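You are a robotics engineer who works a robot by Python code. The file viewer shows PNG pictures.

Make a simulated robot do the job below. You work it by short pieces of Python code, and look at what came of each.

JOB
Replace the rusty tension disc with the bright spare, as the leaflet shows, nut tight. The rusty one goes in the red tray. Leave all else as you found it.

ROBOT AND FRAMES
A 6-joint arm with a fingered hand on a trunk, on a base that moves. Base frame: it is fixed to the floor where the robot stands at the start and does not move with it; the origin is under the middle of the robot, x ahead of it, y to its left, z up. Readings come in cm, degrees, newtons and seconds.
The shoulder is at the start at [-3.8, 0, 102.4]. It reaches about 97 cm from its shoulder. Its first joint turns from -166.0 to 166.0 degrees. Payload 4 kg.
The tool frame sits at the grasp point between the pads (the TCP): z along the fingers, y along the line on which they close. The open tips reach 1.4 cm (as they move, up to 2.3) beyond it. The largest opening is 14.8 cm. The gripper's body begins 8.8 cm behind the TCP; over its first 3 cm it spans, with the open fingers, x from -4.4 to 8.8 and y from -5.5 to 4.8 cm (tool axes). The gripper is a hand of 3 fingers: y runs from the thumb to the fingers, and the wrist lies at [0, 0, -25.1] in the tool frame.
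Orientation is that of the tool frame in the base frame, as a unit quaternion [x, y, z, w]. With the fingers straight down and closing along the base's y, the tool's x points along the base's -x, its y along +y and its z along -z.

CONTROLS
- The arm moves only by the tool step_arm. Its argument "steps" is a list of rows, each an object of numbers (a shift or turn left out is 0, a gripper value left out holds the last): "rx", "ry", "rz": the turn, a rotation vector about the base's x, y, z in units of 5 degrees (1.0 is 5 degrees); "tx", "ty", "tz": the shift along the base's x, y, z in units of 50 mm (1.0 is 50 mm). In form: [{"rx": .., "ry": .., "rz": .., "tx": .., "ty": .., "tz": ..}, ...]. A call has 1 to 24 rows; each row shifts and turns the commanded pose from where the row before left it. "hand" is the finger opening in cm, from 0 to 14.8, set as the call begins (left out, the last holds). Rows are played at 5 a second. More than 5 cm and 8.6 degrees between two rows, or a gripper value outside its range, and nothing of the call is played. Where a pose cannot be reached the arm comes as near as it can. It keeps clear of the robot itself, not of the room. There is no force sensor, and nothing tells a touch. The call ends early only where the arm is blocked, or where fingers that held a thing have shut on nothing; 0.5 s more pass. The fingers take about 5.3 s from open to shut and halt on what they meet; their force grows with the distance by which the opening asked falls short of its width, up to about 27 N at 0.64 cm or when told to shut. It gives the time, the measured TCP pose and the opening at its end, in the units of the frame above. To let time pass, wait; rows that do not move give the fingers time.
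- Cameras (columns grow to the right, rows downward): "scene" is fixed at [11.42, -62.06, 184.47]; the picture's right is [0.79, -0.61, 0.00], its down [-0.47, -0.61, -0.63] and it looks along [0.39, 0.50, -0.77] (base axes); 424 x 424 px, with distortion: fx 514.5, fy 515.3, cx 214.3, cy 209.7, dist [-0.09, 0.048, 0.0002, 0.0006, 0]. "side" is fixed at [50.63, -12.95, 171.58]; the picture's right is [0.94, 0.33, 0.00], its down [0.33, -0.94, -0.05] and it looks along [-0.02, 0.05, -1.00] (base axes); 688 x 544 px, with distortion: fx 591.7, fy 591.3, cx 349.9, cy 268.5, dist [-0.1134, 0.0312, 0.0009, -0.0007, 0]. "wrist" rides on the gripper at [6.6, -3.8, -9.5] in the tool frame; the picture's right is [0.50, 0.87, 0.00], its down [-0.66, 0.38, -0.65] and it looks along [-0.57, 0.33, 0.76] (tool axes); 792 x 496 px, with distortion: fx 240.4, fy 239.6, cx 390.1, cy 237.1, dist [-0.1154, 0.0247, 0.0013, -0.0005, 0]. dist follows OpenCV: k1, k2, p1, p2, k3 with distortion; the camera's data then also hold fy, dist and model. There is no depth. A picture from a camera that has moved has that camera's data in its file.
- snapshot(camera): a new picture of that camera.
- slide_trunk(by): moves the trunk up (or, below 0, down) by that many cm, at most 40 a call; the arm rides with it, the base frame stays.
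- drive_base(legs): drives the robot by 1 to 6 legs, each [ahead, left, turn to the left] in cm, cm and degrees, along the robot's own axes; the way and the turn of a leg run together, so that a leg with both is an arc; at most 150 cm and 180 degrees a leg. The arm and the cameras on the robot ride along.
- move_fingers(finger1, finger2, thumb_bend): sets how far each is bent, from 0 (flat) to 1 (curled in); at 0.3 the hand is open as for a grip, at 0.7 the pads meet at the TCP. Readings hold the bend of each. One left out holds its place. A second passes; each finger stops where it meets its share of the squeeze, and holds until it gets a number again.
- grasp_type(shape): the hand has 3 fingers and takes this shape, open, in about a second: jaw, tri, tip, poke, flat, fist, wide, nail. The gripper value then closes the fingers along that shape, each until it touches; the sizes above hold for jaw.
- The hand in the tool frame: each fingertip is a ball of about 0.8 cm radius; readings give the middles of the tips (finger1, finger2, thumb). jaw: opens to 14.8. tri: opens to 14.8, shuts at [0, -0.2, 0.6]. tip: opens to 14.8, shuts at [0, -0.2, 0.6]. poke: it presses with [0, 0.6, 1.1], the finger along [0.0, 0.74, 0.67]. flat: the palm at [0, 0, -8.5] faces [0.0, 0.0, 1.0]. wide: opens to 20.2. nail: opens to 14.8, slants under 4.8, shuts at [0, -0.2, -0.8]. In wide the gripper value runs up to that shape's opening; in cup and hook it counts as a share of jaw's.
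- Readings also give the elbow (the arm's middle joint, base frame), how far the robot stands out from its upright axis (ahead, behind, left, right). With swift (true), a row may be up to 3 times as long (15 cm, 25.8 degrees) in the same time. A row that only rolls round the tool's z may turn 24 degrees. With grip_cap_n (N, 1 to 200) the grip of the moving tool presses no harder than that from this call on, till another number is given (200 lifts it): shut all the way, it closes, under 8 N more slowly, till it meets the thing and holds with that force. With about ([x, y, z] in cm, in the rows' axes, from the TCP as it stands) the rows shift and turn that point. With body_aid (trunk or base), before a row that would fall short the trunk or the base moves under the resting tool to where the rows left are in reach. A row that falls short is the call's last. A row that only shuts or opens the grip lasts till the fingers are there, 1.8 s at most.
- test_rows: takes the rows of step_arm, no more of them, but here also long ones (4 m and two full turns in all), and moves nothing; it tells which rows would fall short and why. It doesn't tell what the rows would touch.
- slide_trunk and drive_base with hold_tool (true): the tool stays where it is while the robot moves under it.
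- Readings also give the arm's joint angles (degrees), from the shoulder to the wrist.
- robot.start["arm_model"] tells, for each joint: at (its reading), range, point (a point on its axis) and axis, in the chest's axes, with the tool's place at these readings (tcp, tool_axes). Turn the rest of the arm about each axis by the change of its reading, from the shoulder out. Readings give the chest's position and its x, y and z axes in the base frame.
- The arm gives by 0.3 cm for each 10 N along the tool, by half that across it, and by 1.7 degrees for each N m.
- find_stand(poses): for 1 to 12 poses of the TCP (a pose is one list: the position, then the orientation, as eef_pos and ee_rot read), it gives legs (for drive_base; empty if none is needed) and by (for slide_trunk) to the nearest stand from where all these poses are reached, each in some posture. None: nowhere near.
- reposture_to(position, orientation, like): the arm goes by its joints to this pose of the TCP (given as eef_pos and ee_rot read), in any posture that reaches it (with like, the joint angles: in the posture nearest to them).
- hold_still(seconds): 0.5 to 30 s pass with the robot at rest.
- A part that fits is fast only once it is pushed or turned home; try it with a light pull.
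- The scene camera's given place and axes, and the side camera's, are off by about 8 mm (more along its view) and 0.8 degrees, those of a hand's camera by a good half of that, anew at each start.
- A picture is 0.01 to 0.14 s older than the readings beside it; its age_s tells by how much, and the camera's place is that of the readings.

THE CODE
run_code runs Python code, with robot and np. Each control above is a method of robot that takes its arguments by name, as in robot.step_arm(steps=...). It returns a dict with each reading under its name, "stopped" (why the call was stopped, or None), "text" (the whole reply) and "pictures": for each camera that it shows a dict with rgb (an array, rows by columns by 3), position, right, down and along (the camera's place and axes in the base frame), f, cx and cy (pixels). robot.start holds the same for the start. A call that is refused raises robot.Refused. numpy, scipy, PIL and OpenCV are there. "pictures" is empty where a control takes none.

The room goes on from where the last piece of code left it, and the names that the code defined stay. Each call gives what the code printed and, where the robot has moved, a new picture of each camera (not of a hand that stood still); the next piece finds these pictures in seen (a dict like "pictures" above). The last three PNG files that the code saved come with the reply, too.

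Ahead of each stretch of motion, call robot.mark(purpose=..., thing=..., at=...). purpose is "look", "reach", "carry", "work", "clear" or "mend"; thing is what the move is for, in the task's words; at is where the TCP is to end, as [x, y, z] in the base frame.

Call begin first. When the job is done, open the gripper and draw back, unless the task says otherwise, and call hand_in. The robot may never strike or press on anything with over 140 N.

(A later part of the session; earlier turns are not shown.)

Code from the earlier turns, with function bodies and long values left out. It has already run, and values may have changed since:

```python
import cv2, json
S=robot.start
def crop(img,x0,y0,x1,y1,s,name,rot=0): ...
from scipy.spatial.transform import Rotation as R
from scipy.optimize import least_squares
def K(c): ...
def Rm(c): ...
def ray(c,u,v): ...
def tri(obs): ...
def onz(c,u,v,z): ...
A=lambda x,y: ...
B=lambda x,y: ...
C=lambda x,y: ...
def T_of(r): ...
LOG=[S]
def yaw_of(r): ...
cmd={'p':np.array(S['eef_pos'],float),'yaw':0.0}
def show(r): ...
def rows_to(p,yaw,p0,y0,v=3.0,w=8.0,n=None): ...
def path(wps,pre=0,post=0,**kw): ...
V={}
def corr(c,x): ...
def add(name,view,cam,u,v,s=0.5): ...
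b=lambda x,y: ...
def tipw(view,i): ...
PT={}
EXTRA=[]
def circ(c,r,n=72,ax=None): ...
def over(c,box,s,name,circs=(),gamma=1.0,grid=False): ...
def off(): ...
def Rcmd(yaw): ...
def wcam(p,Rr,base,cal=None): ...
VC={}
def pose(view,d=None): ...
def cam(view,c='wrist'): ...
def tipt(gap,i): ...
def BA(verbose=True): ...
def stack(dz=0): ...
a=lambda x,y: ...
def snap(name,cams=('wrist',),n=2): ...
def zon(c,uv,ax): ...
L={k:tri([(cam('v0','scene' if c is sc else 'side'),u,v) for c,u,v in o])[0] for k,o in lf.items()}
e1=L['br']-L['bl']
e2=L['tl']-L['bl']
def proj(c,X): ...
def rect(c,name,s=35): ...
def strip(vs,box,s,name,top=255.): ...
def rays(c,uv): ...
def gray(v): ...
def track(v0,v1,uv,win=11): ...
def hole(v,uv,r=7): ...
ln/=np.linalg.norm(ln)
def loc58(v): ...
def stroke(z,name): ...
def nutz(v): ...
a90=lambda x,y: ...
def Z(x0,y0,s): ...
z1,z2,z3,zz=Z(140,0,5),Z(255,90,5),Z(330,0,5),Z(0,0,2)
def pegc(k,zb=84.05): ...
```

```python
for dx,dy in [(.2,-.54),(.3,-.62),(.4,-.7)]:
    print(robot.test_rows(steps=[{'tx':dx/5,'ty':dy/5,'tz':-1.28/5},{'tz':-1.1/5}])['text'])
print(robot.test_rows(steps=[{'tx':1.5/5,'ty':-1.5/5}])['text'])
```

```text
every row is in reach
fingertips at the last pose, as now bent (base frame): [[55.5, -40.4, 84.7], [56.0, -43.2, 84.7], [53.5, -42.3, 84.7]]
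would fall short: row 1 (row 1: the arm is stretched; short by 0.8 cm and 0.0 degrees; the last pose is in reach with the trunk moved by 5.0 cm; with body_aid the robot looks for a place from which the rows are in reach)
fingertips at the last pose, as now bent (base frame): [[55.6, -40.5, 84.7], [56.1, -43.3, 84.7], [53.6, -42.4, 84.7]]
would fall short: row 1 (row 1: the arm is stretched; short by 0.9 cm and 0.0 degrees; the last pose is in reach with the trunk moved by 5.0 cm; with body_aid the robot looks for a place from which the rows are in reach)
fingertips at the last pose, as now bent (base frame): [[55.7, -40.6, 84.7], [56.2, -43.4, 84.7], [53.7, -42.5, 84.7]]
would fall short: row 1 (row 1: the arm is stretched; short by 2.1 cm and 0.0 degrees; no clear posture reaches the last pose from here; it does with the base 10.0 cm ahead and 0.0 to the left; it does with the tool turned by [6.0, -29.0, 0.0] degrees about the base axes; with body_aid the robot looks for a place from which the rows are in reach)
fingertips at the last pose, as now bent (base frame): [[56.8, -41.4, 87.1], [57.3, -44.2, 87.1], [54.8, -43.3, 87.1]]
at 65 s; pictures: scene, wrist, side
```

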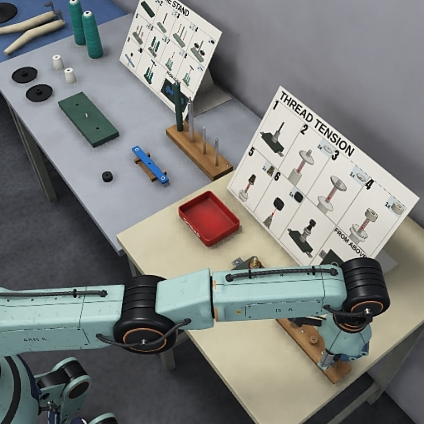

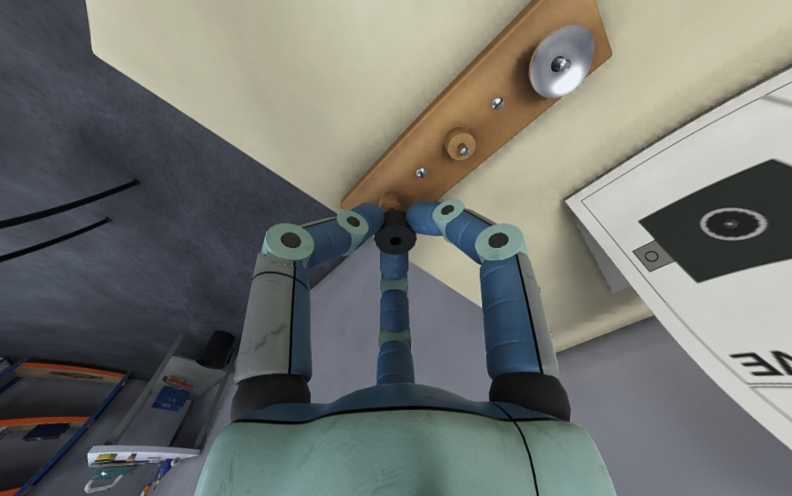

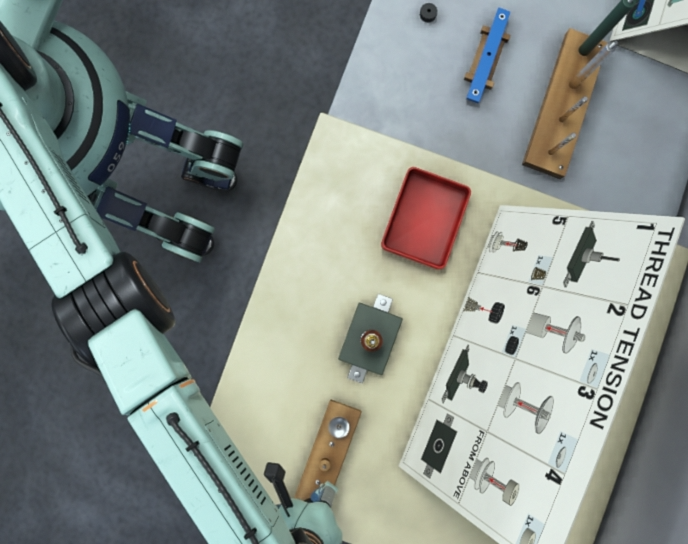

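```python
robot.mark(purpose='carry',thing='nut',at=[54.93,-41.98,85.35])
r=robot.drive_base(legs=[[0,-10,0]],hold_tool=True);LOG.append(r);print(r['text'])
snap('w4')
def plane_pts(c,uv,n,p0):
    d=rays(c,uv);return c['position']+d*(((np.array(p0)-c['position'])@n)/(d@n))[:,None]
# landmarks: (ref view, 3D point, normal)
UP=np.array([0,0,1.])
def handmask():
    m=np.full((496,792),255,'u1')
    cv2.fillPoly(m,[np.array([[190,495],[215,410],[222,230],[262,212],[320,190],[345,180],[375,190],[420,190],[445,180],[490,183],[560,222],[575,400],[625,495]])],0);return m
HM=handmask()
def match(ref,X,n,v,c1,h=7,sr=9):
    c0=cam(ref);uv=proj(c1,X)[0]
    if (X-c1['position'])@c1['along']<3 or not(h+sr<uv[0]<791-h-sr and h+sr<uv[1]<495-h-sr): return None
    x,y=int(round(uv[0])),int(round(uv[1]))
    if HM[y-h:y+h+1,x-h:x+h+1].min()==0: return None
    gx,gy=np.meshgrid(np.arange(x-h,x+h+1),np.arange(y-h,y+h+1))
    q=proj(c0,plane_pts(c1,np.c_[gx.ravel(),gy.ravel()],n,X)).reshape(2*h+1,2*h+1,2).astype('f4')
    if q.min()<0 or q[...,0].max()>790 or q[...,1].max()>494 or HM[q[...,1].astype(int),q[...,0].astype(int)].min()==0: return None
    t=cv2.remap(GR(ref),q[...,0],q[...,1],cv2.INTER_CUBIC)
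    sc_=cv2.matchTemplate(GR(v)[y-h-sr:y+h+sr+1,x-h-sr:x+h+sr+1],t,cv2.TM_CCOEFF_NORMED)
    j,i=np.unravel_index(sc_.argmax(),sc_.shape)
    if sc_[j,i]<.8 or min(i,j)==0 or max(i,j)==2*sr: return None
    w=sc_[j-1:j+2,i-1:i+2].astype(float);g=np.array([w[1,2]-w[1,0],w[2,1]-w[0,1]])/2;xy=(w[2,2]+w[0,0]-w[0,2]-w[2,0])/4
    H=np.array([[w[1,2]+w[1,0]-2*w[1,1],xy],[xy,w[2,1]+w[0,1]-2*w[1,1]]]);d=-np.linalg.solve(H,g)
    if abs(d).max()>1: return None
    return uv+np.array([i-sr,j-sr])+d
_G={}
def GR(v):
    if v not in _G: _G[v]=cv2.GaussianBlur(gray(v).astype('f4'),(0,0),.7)
    return _G[v]
LM={k:PT[k] for k in('bs1','bs2','b_fl','b_nl','b_nr','c_fl','c_fr','c_nl','c_nr','scr1','scr2','peg2','peg3')}
LM['b_fr']=PT['b_nr']+PT['b_fl']-PT['b_nl']
def leafpts(ref,N=25):
    c=cam(ref);gx,gy=np.meshgrid(np.arange(0,792,4),np.arange(0,496,4));uv=np.c_[gx.ravel(),gy.ravel()]
    Q=plane_pts(c,uv,ln,LP0);ab=np.linalg.lstsq(np.c_[e1,e2],(Q-L['bl']).T,rcond=None)[0]
    ok=(ab.min(0)>.02)&(ab.max(0)<.985)&((Q-c['position'])@c['along']>3)
    m=cv2.resize(ok.reshape(gx.shape).astype('u1')*255,(792,496),interpolation=cv2.INTER_NEAREST)&cv2.erode(HM,np.ones((21,21),'u1'))
    f_=cv2.goodFeaturesToTrack(gray(ref),N,.03,14,mask=m)
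    return [] if f_ is None else list(plane_pts(c,f_[:,0],ln,LP0))
LP0=PT['lin']
def loc(v,refs,skip=(),verbose=False):
    pr,Rr=T_of(V[v]['r']);p,y=V[v]['cmd']
    VC[v]=np.r_[pr+BIAS-p,np.degrees((Rr*Rcmd(y).inv()).as_rotvec())];d0=VC[v].copy()
    for it in range(2):
        c1=cam(v);Xs=[];U=[];nm=[]
        for ref in refs:
            for k,Xk,n in [(k,q,UP) for k,q in LM.items() if k not in skip]+[('L',q,ln) for q in leafpts(ref)]:
                u=match(ref,Xk,n,v,c1,sr=9 if it==0 else 3)
                if u is not None: Xs.append(Xk);U.append(u);nm.append(k)
        Xs=np.array(Xs);U=np.array(U);sg=np.array([[.7 if k=='L' else .3] for k in nm])
        s=least_squares(lambda d:np.r_[((proj(wcam(*pose(v,d),V[v]['wrist']),Xs)-U)/sg).ravel(),(d-d0)/[.3,.3,.3,.15,.15,.15]],VC[v],loss='cauchy',f_scale=2);VC[v]=s.x
    e=proj(cam(v),Xs)-U
    if verbose: print([(k,np.round(q,1).tolist()) for k,q in zip(nm,e)])
    print(v,'true',pose(v)[0],'dev',s.x,'n',len(nm),nm.count('L'),'med',np.round(np.median(abs(e)),2),'sd',np.sqrt(np.diag(np.linalg.inv(s.jac.T@s.jac)))[:3])
    return pose(v)[0]
BIAS=np.array([0,.08,.2])
loc('w4',['w3'],verbose=True)
```

```text
clock: 65.8
eef_pos: [54.71, -41.44, 87.53]
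ee_rot: [0.632, 0.775, 0.0, -0.001]
finger_gap: 2.09
shape: jaw
bend: [0.66, 0.66, 0.65]
fingertips: [[1.38, 0.83, 0.46], [-1.47, 0.79, 0.51], [0.01, -1.58, 0.53]]
joint angles: [36.3, 71.6, 0.0, 2.8, 6.5, 96.8, -46.6]
elbow: [26.48, -22.33, 104.62]
trunk travel left (down, up): [-17.4, 14.3]
robot x, y, heading: [-0.18, -0.56, -0.1]
stands out: [60.2, 31.3, 35.6, 46.3]
chest position: [-6.78, -0.53, 102.93]
chest axes: [[0.9822, 0.0, -0.188], [0.0, 1.0, 0.0002], [0.188, -0.0002, 0.9822]]
cut short: leg 1
[('bs1', [-0.0, -0.0]), ('bs2', [-0.0, 0.0]), ('b_fl', [0.1, 0.1]), ('peg2', [-0.1, 0.1]), ('L', [-0.1, 0.0]), ('L', [-0.1, -0.0]), ('L', [0.0, -0.0]), ('L', [0.0, -0.1]), ('L', [-0.0, -0.0]), ('L', [-0.1, 0.0]), ('L', [0.1, -0.0]), ('L', [-0.1, -0.1]), ('L', [0.0, -0.1]), ('L', [-0.0, -0.0]), ('L', [0.1, 0.1]), ('L', [0.1, -0.1]), ('L', [0.0, -0.0]), ('L', [0.1, -0.0]), ('L', [-0.1, -0.0]), ('L', [-0.0, -0.1]), ('L', [0.1, -0.0]), ('L', [-0.0, -0.1]), ('L', [0.1, -0.1]), ('L', [0.1, -0.0]), ('L', [-0.0, -0.1]), ('L', [-0.2, 0.0])]
w4 true [ 54.81 -41.37  87.79] dev [ 0.01  0.13  0.04  0.07  0.11 -0.06] n 26 22 med 0.05 sd [0.01 0.01 0.03]
at 66 s; pictures: scene, wrist, side
```

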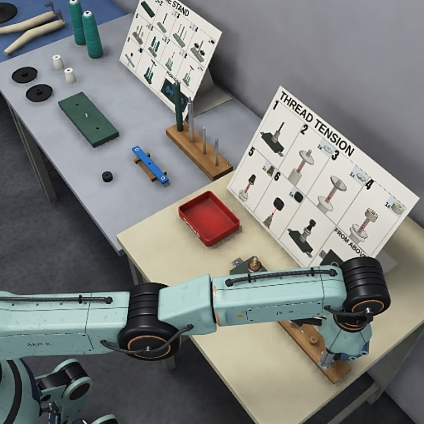

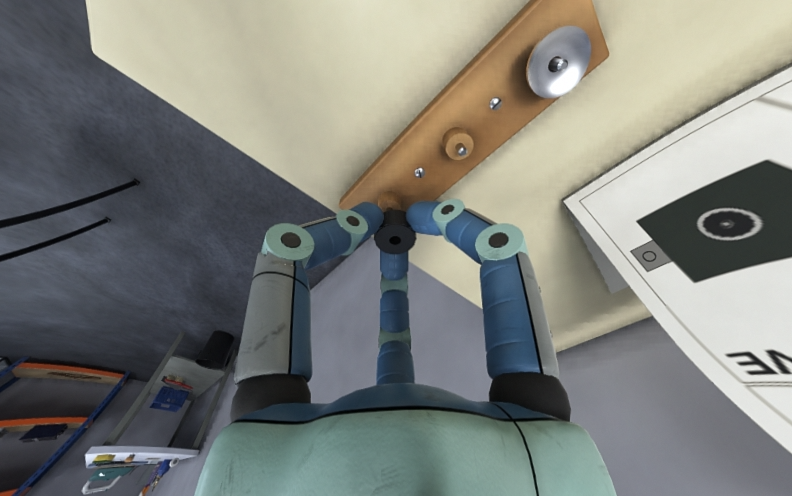

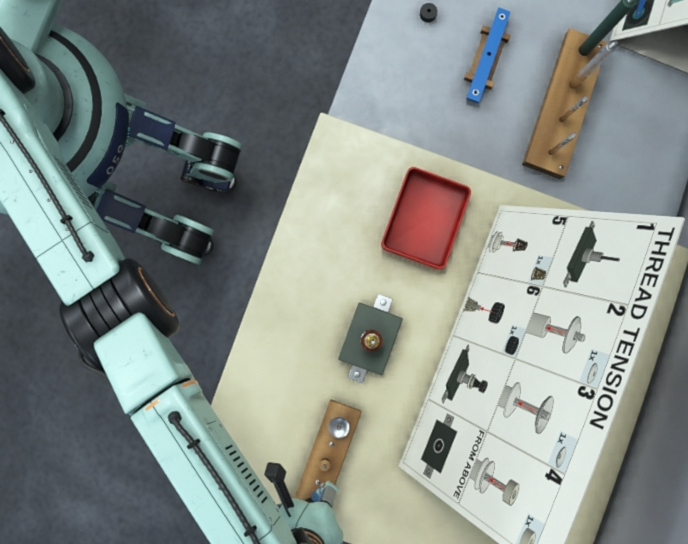

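```python
for dx,dy in [(.12,-.61),(.25,-.7),(.35,-.8)]:
    print(robot.test_rows(steps=[{'tx':dx/5,'ty':dy/5,'tz':-1.3/5},{'tz':-1.1/5}])['text'])
print(robot.test_rows(steps=[{'tx':.1/5,'ty':2.7/5},{'tx':.1/5,'ty':2.7/5,'tz':-1/5}])['text'])
```

```text
every row is in reach
fingertips at the last pose, as now bent (base frame): [[55.4, -40.5, 84.7], [56.0, -43.2, 84.7], [53.3, -42.3, 84.7]]
every row is in reach
fingertips at the last pose, as now bent (base frame): [[55.5, -40.6, 84.7], [56.1, -43.3, 84.7], [53.5, -42.4, 84.7]]
would fall short: row 1 (row 1: the arm is stretched; short by 0.7 cm and 0.0 degrees; the last pose is in reach with the trunk moved by 5.0 cm; with body_aid the robot looks for a place from which the rows are in reach)
fingertips at the last pose, as now bent (base frame): [[55.6, -40.7, 84.7], [56.2, -43.4, 84.7], [53.6, -42.5, 84.7]]
would fall short: row 1, 2 (row 1: joint 3 at its end (1 is at the shoulder); short by 2.3 cm and 0.0 degrees; another posture of the arm reaches the last pose; with body_aid the robot looks for a place from which the rows are in reach)
fingertips at the last pose, as now bent (base frame): [[55.5, -34.5, 86.1], [56.0, -37.2, 86.1], [53.4, -36.3, 86.1]]
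at 66 s; pictures: scene, wrist, side
```

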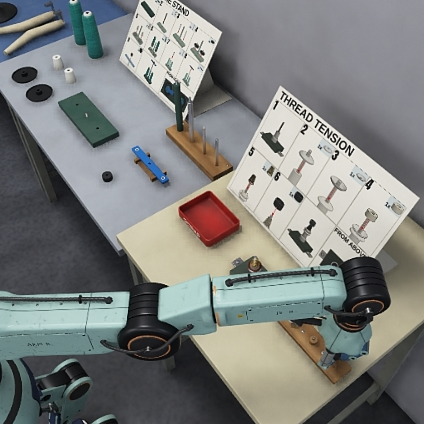

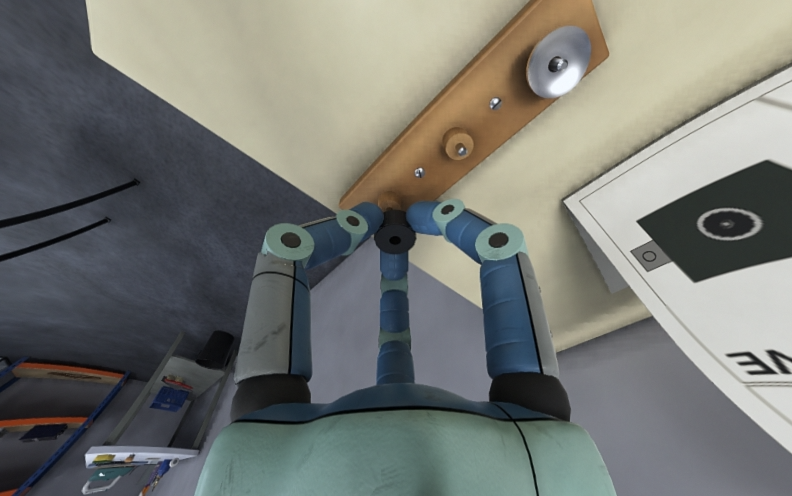

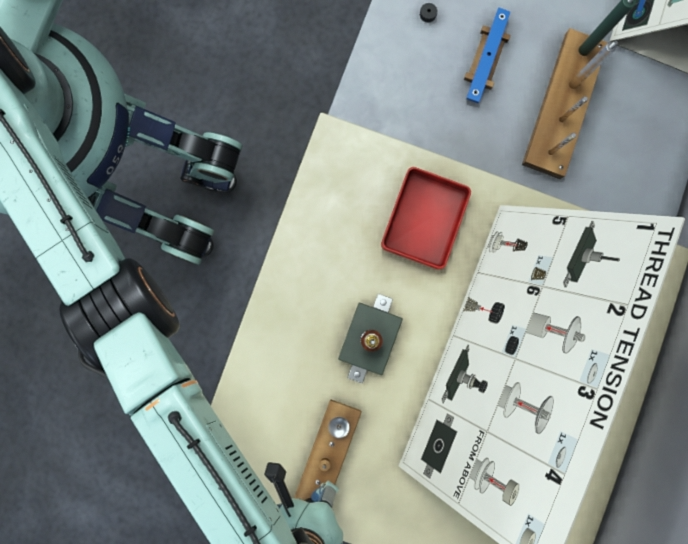

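```python
AM=S['arm_model']
def fk(q,r):
    p=np.array(AM['tcp'],float);M=R.from_matrix(np.array(AM['tool_axes']).T)
    for i in range(6,-1,-1):
        a_=np.array(AM['axis'][i],float)
        if not a_.any(): continue
        Q=R.from_rotvec(a_/np.linalg.norm(a_)*np.radians(q[i]-AM['at'][i]));o=np.array(AM['point'][i]);p=o+Q.apply(p-o);M=Q*M
    Cc=R.from_matrix(np.array(r['chest axes']).T);return np.array(r['chest position'])+Cc.apply(p),Cc*M
r=LOG[-1];q0=np.array(r['joint angles']);print(fk(q0,r)[0],r['eef_pos'])
tgt=np.array([46.5,-34,87.3]);Rt=Rcmd(-80)
def ik(p,Rt,q):
    idx=[0,1,3,4,5,6]
    def f(x):
        qq=np.zeros(7);qq[idx]=x;a_,b_=fk(qq,LOG[-1]);return np.r_[a_-p,np.degrees((b_*Rt.inv()).as_rotvec())]
    qq=np.zeros(7);qq[idx]=least_squares(f,np.array(q,float)[idx]).x;return qq
q1=ik(tgt,Rt,[35,35,0,70,6,65,-45]);print(q1)
for t in np.linspace(0,1,11):
    p,M=fk(q0+(q1-q0)*t,r);print(p,M.apply([0,0,1]))
```

```text
[ 54.77 -41.35  87.62] [54.71, -41.44, 87.53]
[ 35.14  35.04   0.    76.53   7.19  59.72 -48.29]
[ 54.77 -41.35  87.62] [ 0.  0. -1.]
[ 55.06 -41.3   87.78] [ 0.  0. -1.]
[ 55.1  -41.08  87.9 ] [ 0.  0. -1.]
[ 54.89 -40.71  87.97] [ 0.    0.01 -1.  ]
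[ 54.42 -40.19  88.  ] [ 0.    0.01 -1.  ]
[ 53.71 -39.51  87.99] [ 0.    0.01 -1.  ]
[ 52.75 -38.68  87.93] [ 0.    0.01 -1.  ]
[ 51.54 -37.71  87.83] [ 0.  0. -1.]
[ 50.1  -36.61  87.7 ] [ 0.  0. -1.]
[ 48.41 -35.37  87.52] [ 0.  0. -1.]
[ 46.5 -34.   87.3] [ 0. -0. -1.]
at 66 s; pictures: none, as the robot has not moved
```

```python
robot.mark(purpose='mend',thing='nut',at=[46.5,-34,87.3])
r=robot.reposture_to(position=tgt.tolist(),orientation=Rt.as_quat().tolist(),like=q1.tolist());LOG.append(r);print(r['text'])
cmd['p']=tgt.copy();cmd['yaw']=-80.
snap('w5');loc('w5',['w2','w3'])
def show(r):
    Rr=R.from_quat(r['ee_rot'])
    print('#',len(LOG)-1,'t',r['clock'],'pos',r['eef_pos'],'cmd',cmd['p'],'yaw %.1f/%.1f'%(yaw_of(r),cmd['yaw']),'zax',np.round(Rr.apply([0,0,1])[:2]*57.3,2),'gap',r['finger_gap'],'stop',r['stopped'])
    print('   tips',r['fingertips'],'J',r['joint angles'],'chest',r['chest position'])
    for l in r['text'].split('\n'):
        if l.split(':')[0] not in S and not l.startswith('joints allow'): print('   !!',l)
```

```text
clock: 68.3
eef_pos: [46.39, -33.96, 87.25]
ee_rot: [0.642, 0.767, 0.002, 0.0]
finger_gap: 2.04
shape: jaw
bend: [0.66, 0.66, 0.65]
fingertips: [[1.42, 0.91, 0.5], [-1.47, 0.79, 0.51], [0.01, -1.58, 0.53]]
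joint angles: [35.2, 35.0, 0.0, 76.6, 7.4, 59.7, -48.6]
elbow: [21.44, -14.61, 126.43]
trunk travel left (down, up): [-17.4, 14.3]
robot x, y, heading: [-0.18, -0.56, -0.1]
stands out: [52.2, 31.3, 35.6, 39.2]
chest position: [-6.77, -0.51, 102.95]
chest axes: [[0.9822, 0.0, -0.1879], [0.0, 1.0, 0.0], [0.1879, 0.0, 0.9822]]
w5 true [ 46.49 -33.96  87.49] dev [-0.01  0.04  0.19  0.2  -0.14  0.12] n 15 15 med 0.06 sd [0.11 0.06 0.07]
at 68 s; pictures: scene, wrist, side
```

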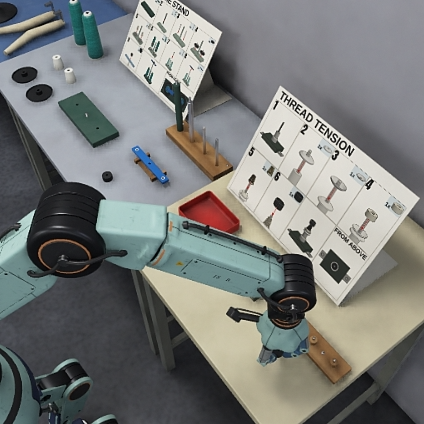

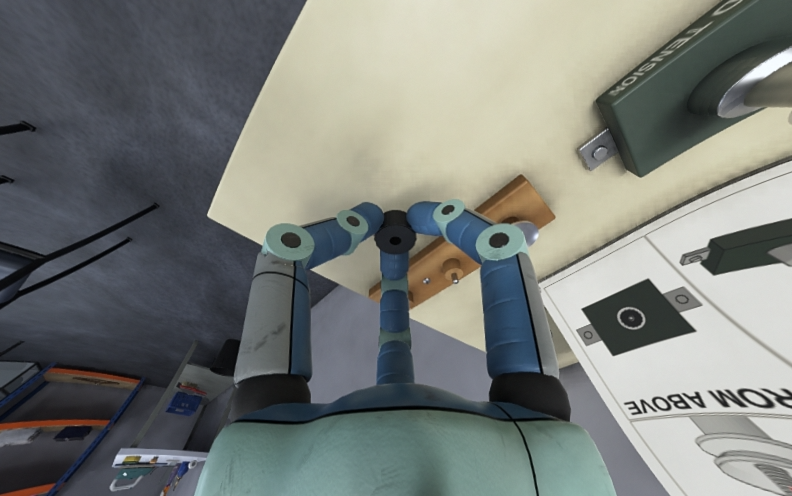

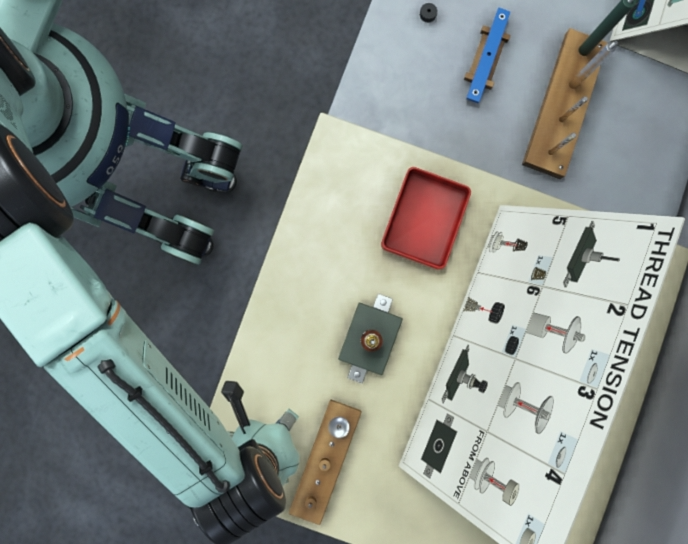

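```python
cmd['p']=np.array([46.5,-34,87.42])
robot.mark(purpose='carry',thing='nut',at=[46.5,-34,83.3])
r=path([{'p':[46.5,-34,84.2],'n':2},{'p':[46.5,-34,83.3],'n':2}])
snap('w6')
robot.mark(purpose='clear',thing='nut',at=[46.5,-34,83.3])
r=path([],post=3,hand=3.4)
snap('w7')
strip(('w5','w6','w7'),(340,170,450,280),5,'c.png',240.)
```

```text
# 33 t 69.6 pos [46.47, -34.04, 83.44] cmd [ 46.5 -34.   83.3] yaw -79.9/-80.0 zax [0.15 0.18] gap 2.09 stop None
   tips [[1.42, 0.91, 0.5], [-1.42, 0.86, 0.5], [0.01, -1.45, 0.53]] J [34.8, 38.1, 0.0, 77.9, 7.7, 55.3, -48.9] chest [-6.8, -0.49, 102.96]
# 34 t 71.3 pos [46.56, -34.18, 83.35] cmd [ 46.5 -34.   83.3] yaw -79.9/-80.0 zax [0. 0.] gap 3.3 stop None
   tips [[1.72, 0.98, 0.35], [-1.76, 1.04, 0.36], [-0.04, -2.06, 0.46]] J [34.7, 38.2, 0.0, 77.7, 7.5, 55.4, -48.8] chest [-6.8, -0.48, 102.95]
at 71 s; pictures: scene, wrist, side, c.png
```

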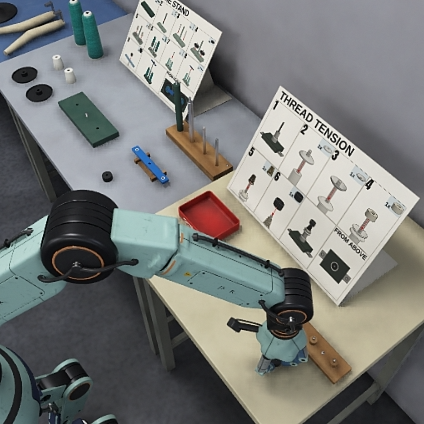

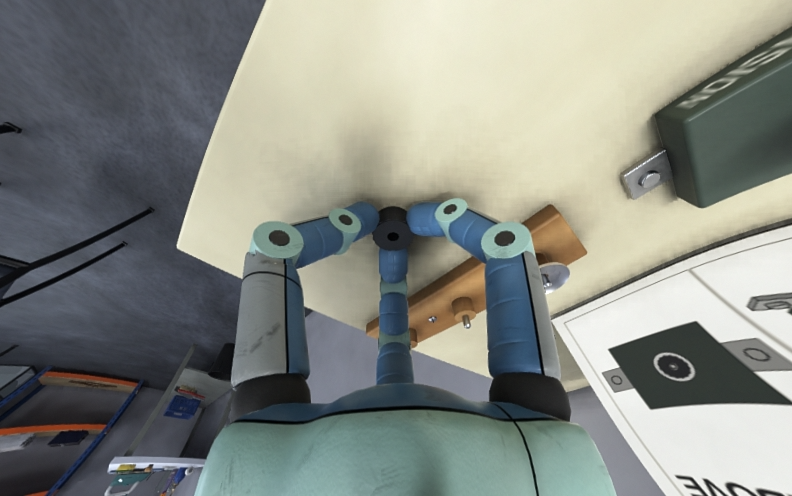

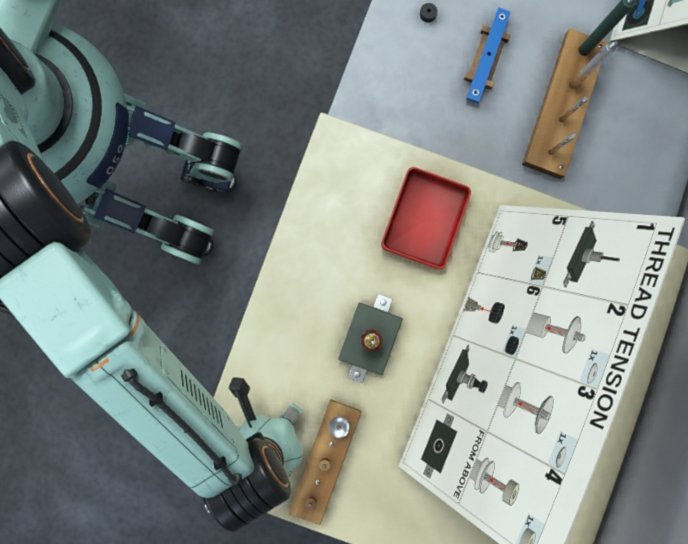

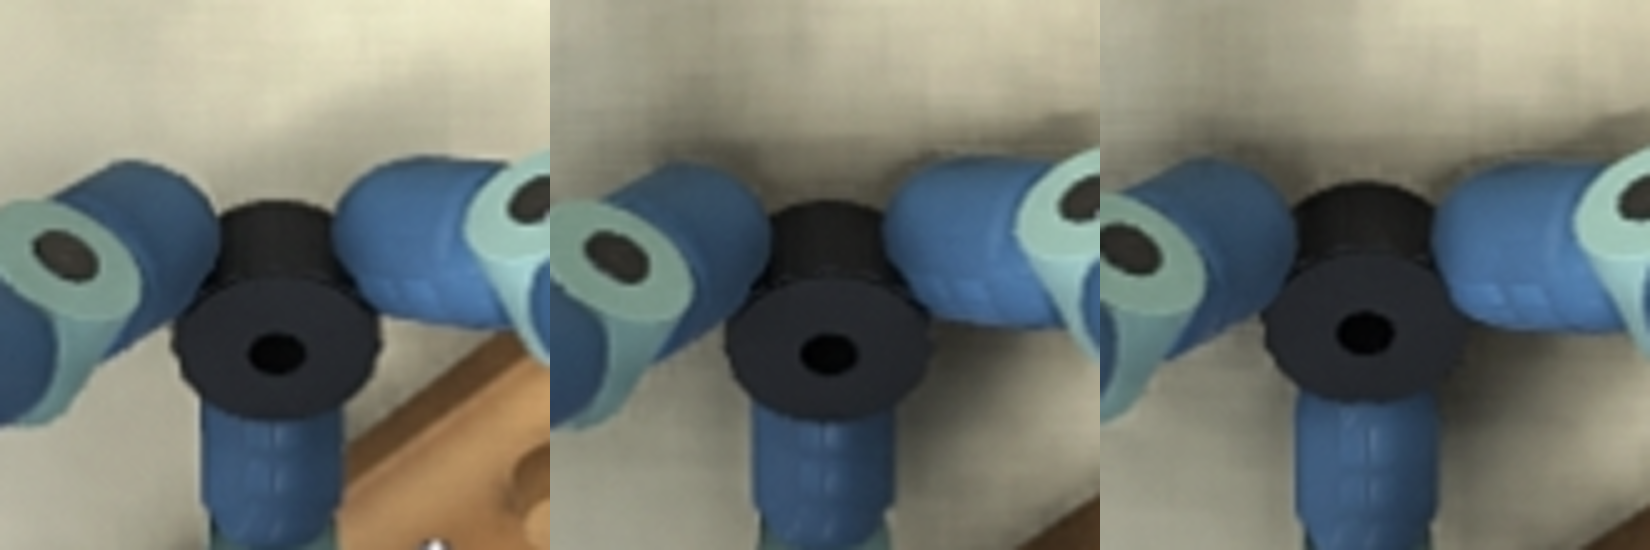

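```python
AX=PT['nut'][:2].copy()
robot.mark(purpose='clear',thing='nut',at=[46.5,-34,86])
r=path([{'p':[46.5,-34,83.9],'n':1},{'p':[46.5,-34,86],'n':2}])
snap('w8')
robot.mark(purpose='reach',thing='spring',at=[*AX,90.3])
r=path([{'p':[49.5,-27,92.5],'v':3.5},{'p':[54.3,-18.3,94.3],'v':3.5},{'p':[*AX,93.4]},{'p':[*AX,90.3],'v':1.2}],hand=3.0)
snap('s1',('wrist','scene','side'));loc('s1',['v5','v4'],verbose=True)
def stack2():
    return [circ([*AX,90.62],.55),circ([*AX,91.45],.3,24),circ([*AX,88.0],1.52),circ([*AX,87.25],1.52),circ([*AX,88.7],1.0)]
over(cam('s1'),(320,130,470,290),7,'a.png',stack2())
```

```text
# 35 t 72.4 pos [46.43, -34.03, 85.85] cmd [ 46.5 -34.   86. ] yaw -79.9/-80.0 zax [-0.01  0.16] gap 3.39 stop None
   tips [[2.21, 1.31, 0.65], [-2.2, 1.34, 0.56], [-0.13, -2.6, 0.68]] J [35.0, 36.1, 0.0, 77.2, 7.4, 58.1, -48.7] chest [-6.78, -0.51, 102.95]
# 36 t 74.7 pos [55.3, -16.29, 90.24] cmd [ 55.32 -16.33  90.3 ] yaw -79.9/-80.0 zax [-0.01  0.16] gap 2.91 stop None
   tips [[2.0, 1.12, 0.59], [-2.03, 1.27, 0.65], [-0.04, -2.31, 0.56]] J [15.9, 32.9, 0.0, 72.6, 3.5, 64.2, -27.4] chest [-6.77, -0.51, 102.95]
[('scr1', [-0.8, -0.1]), ('L', [-0.2, 0.3]), ('L', [0.5, -0.3]), ('L', [0.1, -0.1]), ('L', [-0.5, -0.1]), ('L', [0.1, -0.1]), ('c_nl', [0.3, 1.9])]
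s1 true [ 55.3  -16.26  90.41] dev [-0.02  0.07  0.11  0.29  0.04  0.8 ] n 7 5 med 0.21 sd [0.04 0.03 0.06]
at 75 s; pictures: scene, wrist, side, a.png
```

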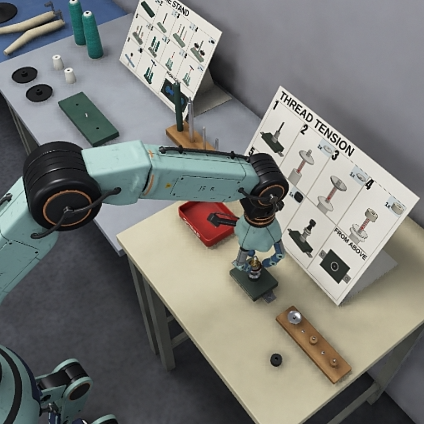

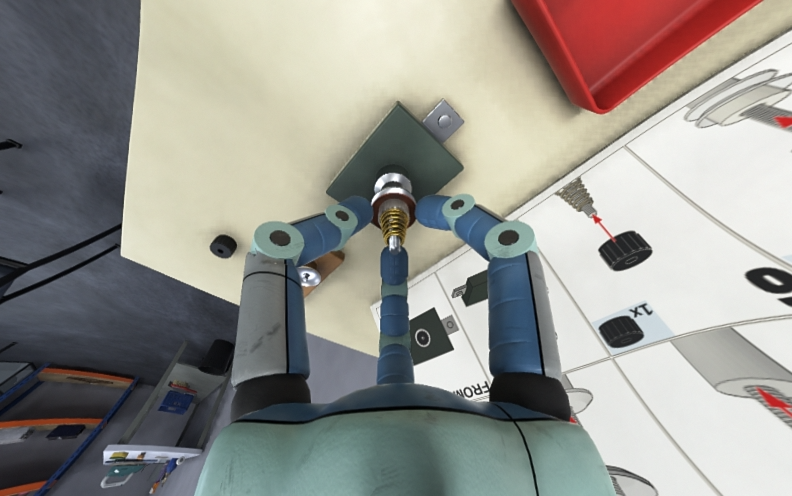

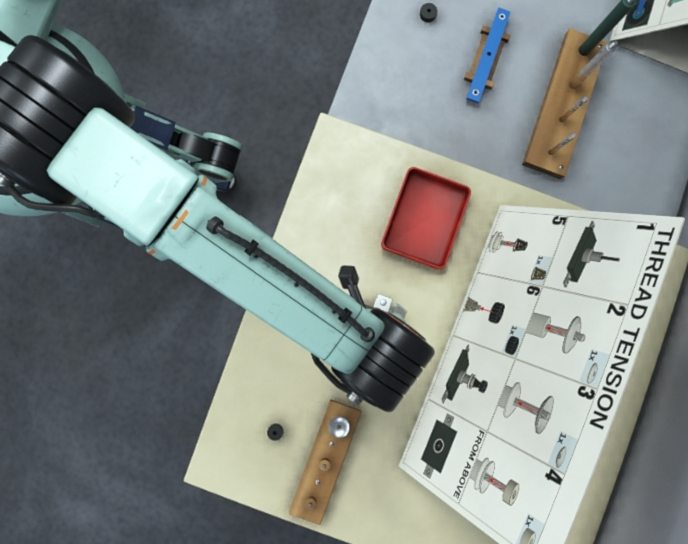

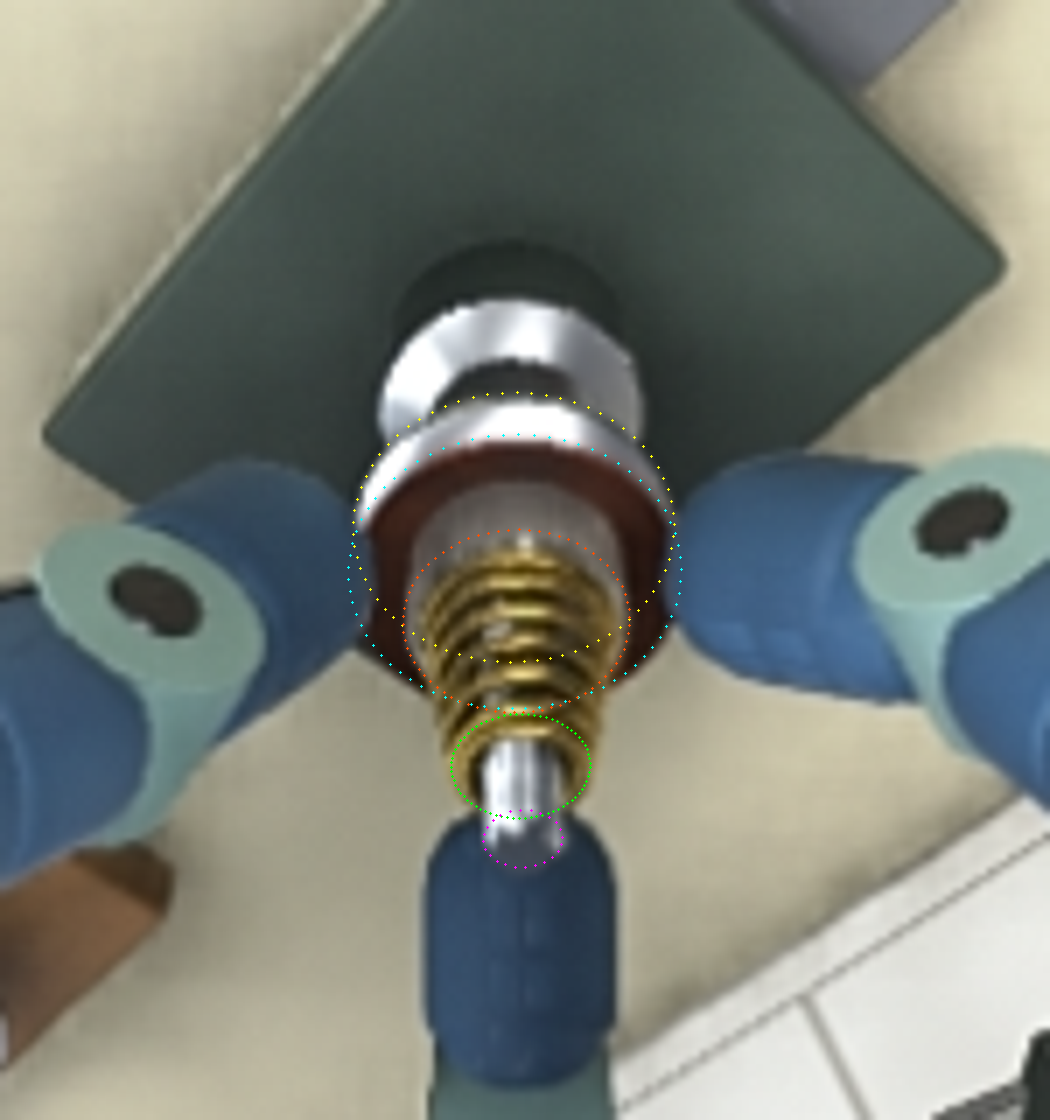

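```python
r=path([],post=5,hand=0.0,grip_cap_n=6)
snap('s2',('wrist','scene'))
strip(('s1','s2'),(340,160,450,280),7,'c.png',240.)
crop(V['s1']['wrist']['rgb'],310,85,480,215,8,'a.png')
```

```text
# 37 t 76.6 pos [55.28, -16.29, 90.22] cmd [ 55.32 -16.33  90.3 ] yaw -79.9/-80.0 zax [0.07 0.09] gap 1.05 stop None
   tips [[1.1, 0.65, 0.59], [-1.15, 0.74, 0.61], [0.02, -1.27, 0.56]] J [15.9, 32.9, 0.0, 72.7, 3.4, 64.1, -27.4] chest [-6.78, -0.51, 102.95]
at 77 s; pictures: scene, wrist, side, c.png, a.png
```

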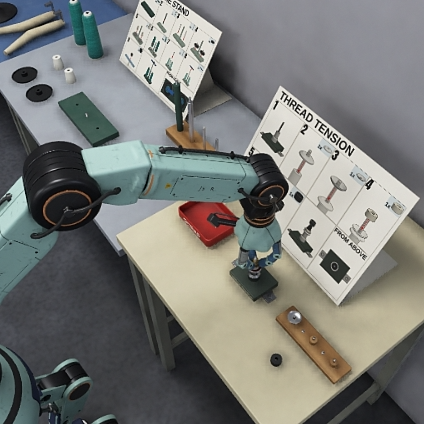

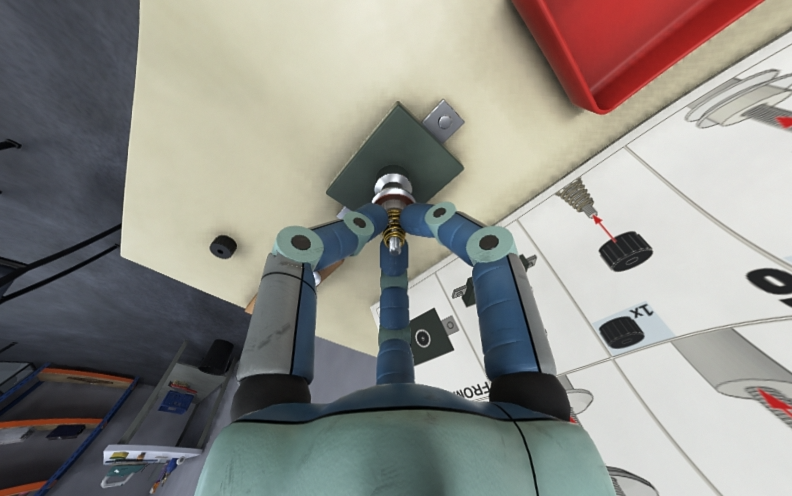

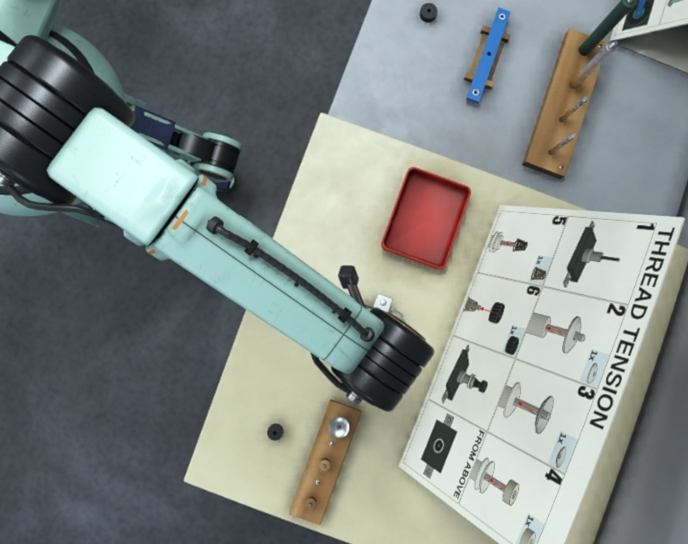

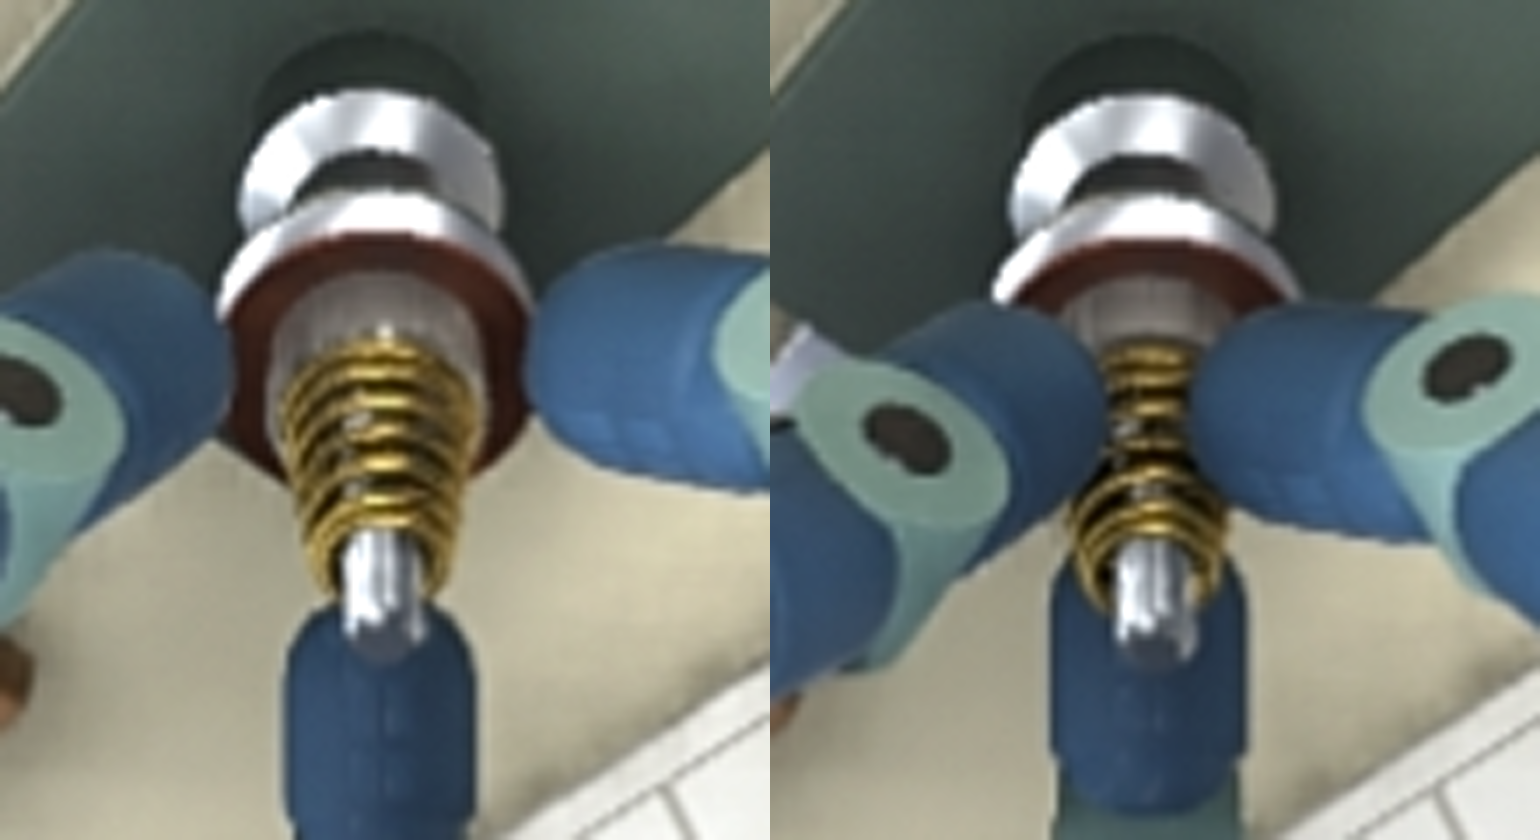

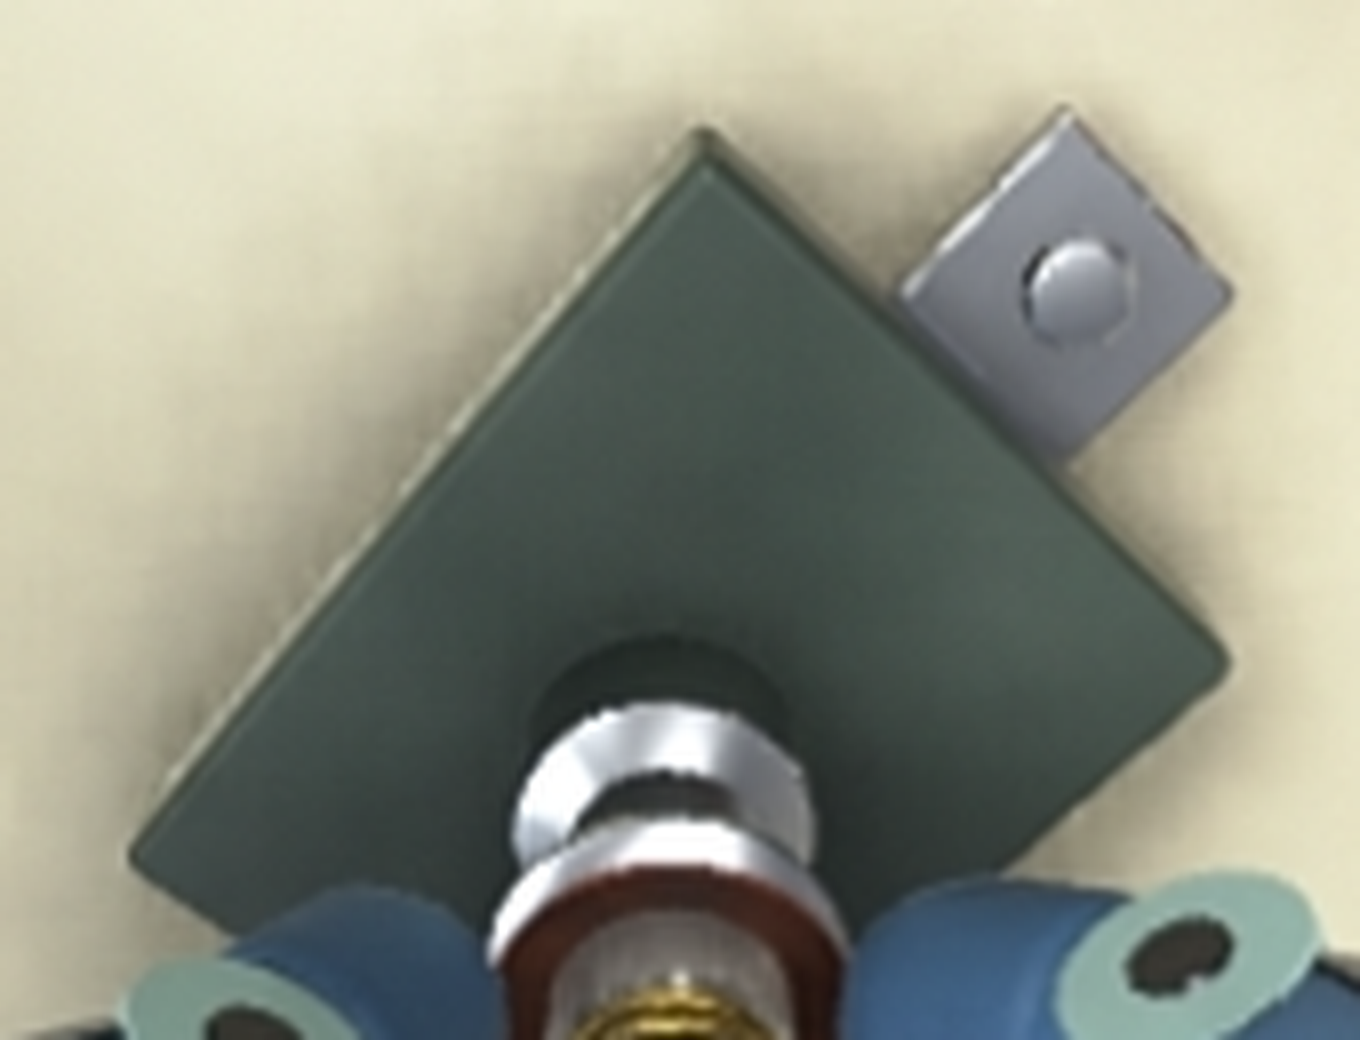

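```python
robot.mark(purpose='carry',thing='spring',at=[46.5,-26,83.55])
r=path([{'p':[*AX,93.8],'v':.7}])
snap('s3',('wrist','scene'))
strip(('s2','s3'),(340,130,450,270),7,'c.png',240.)
crop(V['s3']['scene']['rgb'],225,225,290,290,14,'a.png')
```

```text
# 38 t 78.1 pos [55.3, -16.21, 93.77] cmd [ 55.32 -16.33  93.8 ] yaw -79.9/-80.0 zax [-0.01  0.16] gap 1.2 stop None
   tips [[1.06, 0.74, 0.55], [-1.27, 0.68, 0.55], [0.02, -1.27, 0.56]] J [16.1, 31.2, 0.0, 69.8, 3.4, 68.7, -27.2] chest [-6.78, -0.51, 102.95]
at 78 s; pictures: scene, wrist, side, c.png, a.png
```

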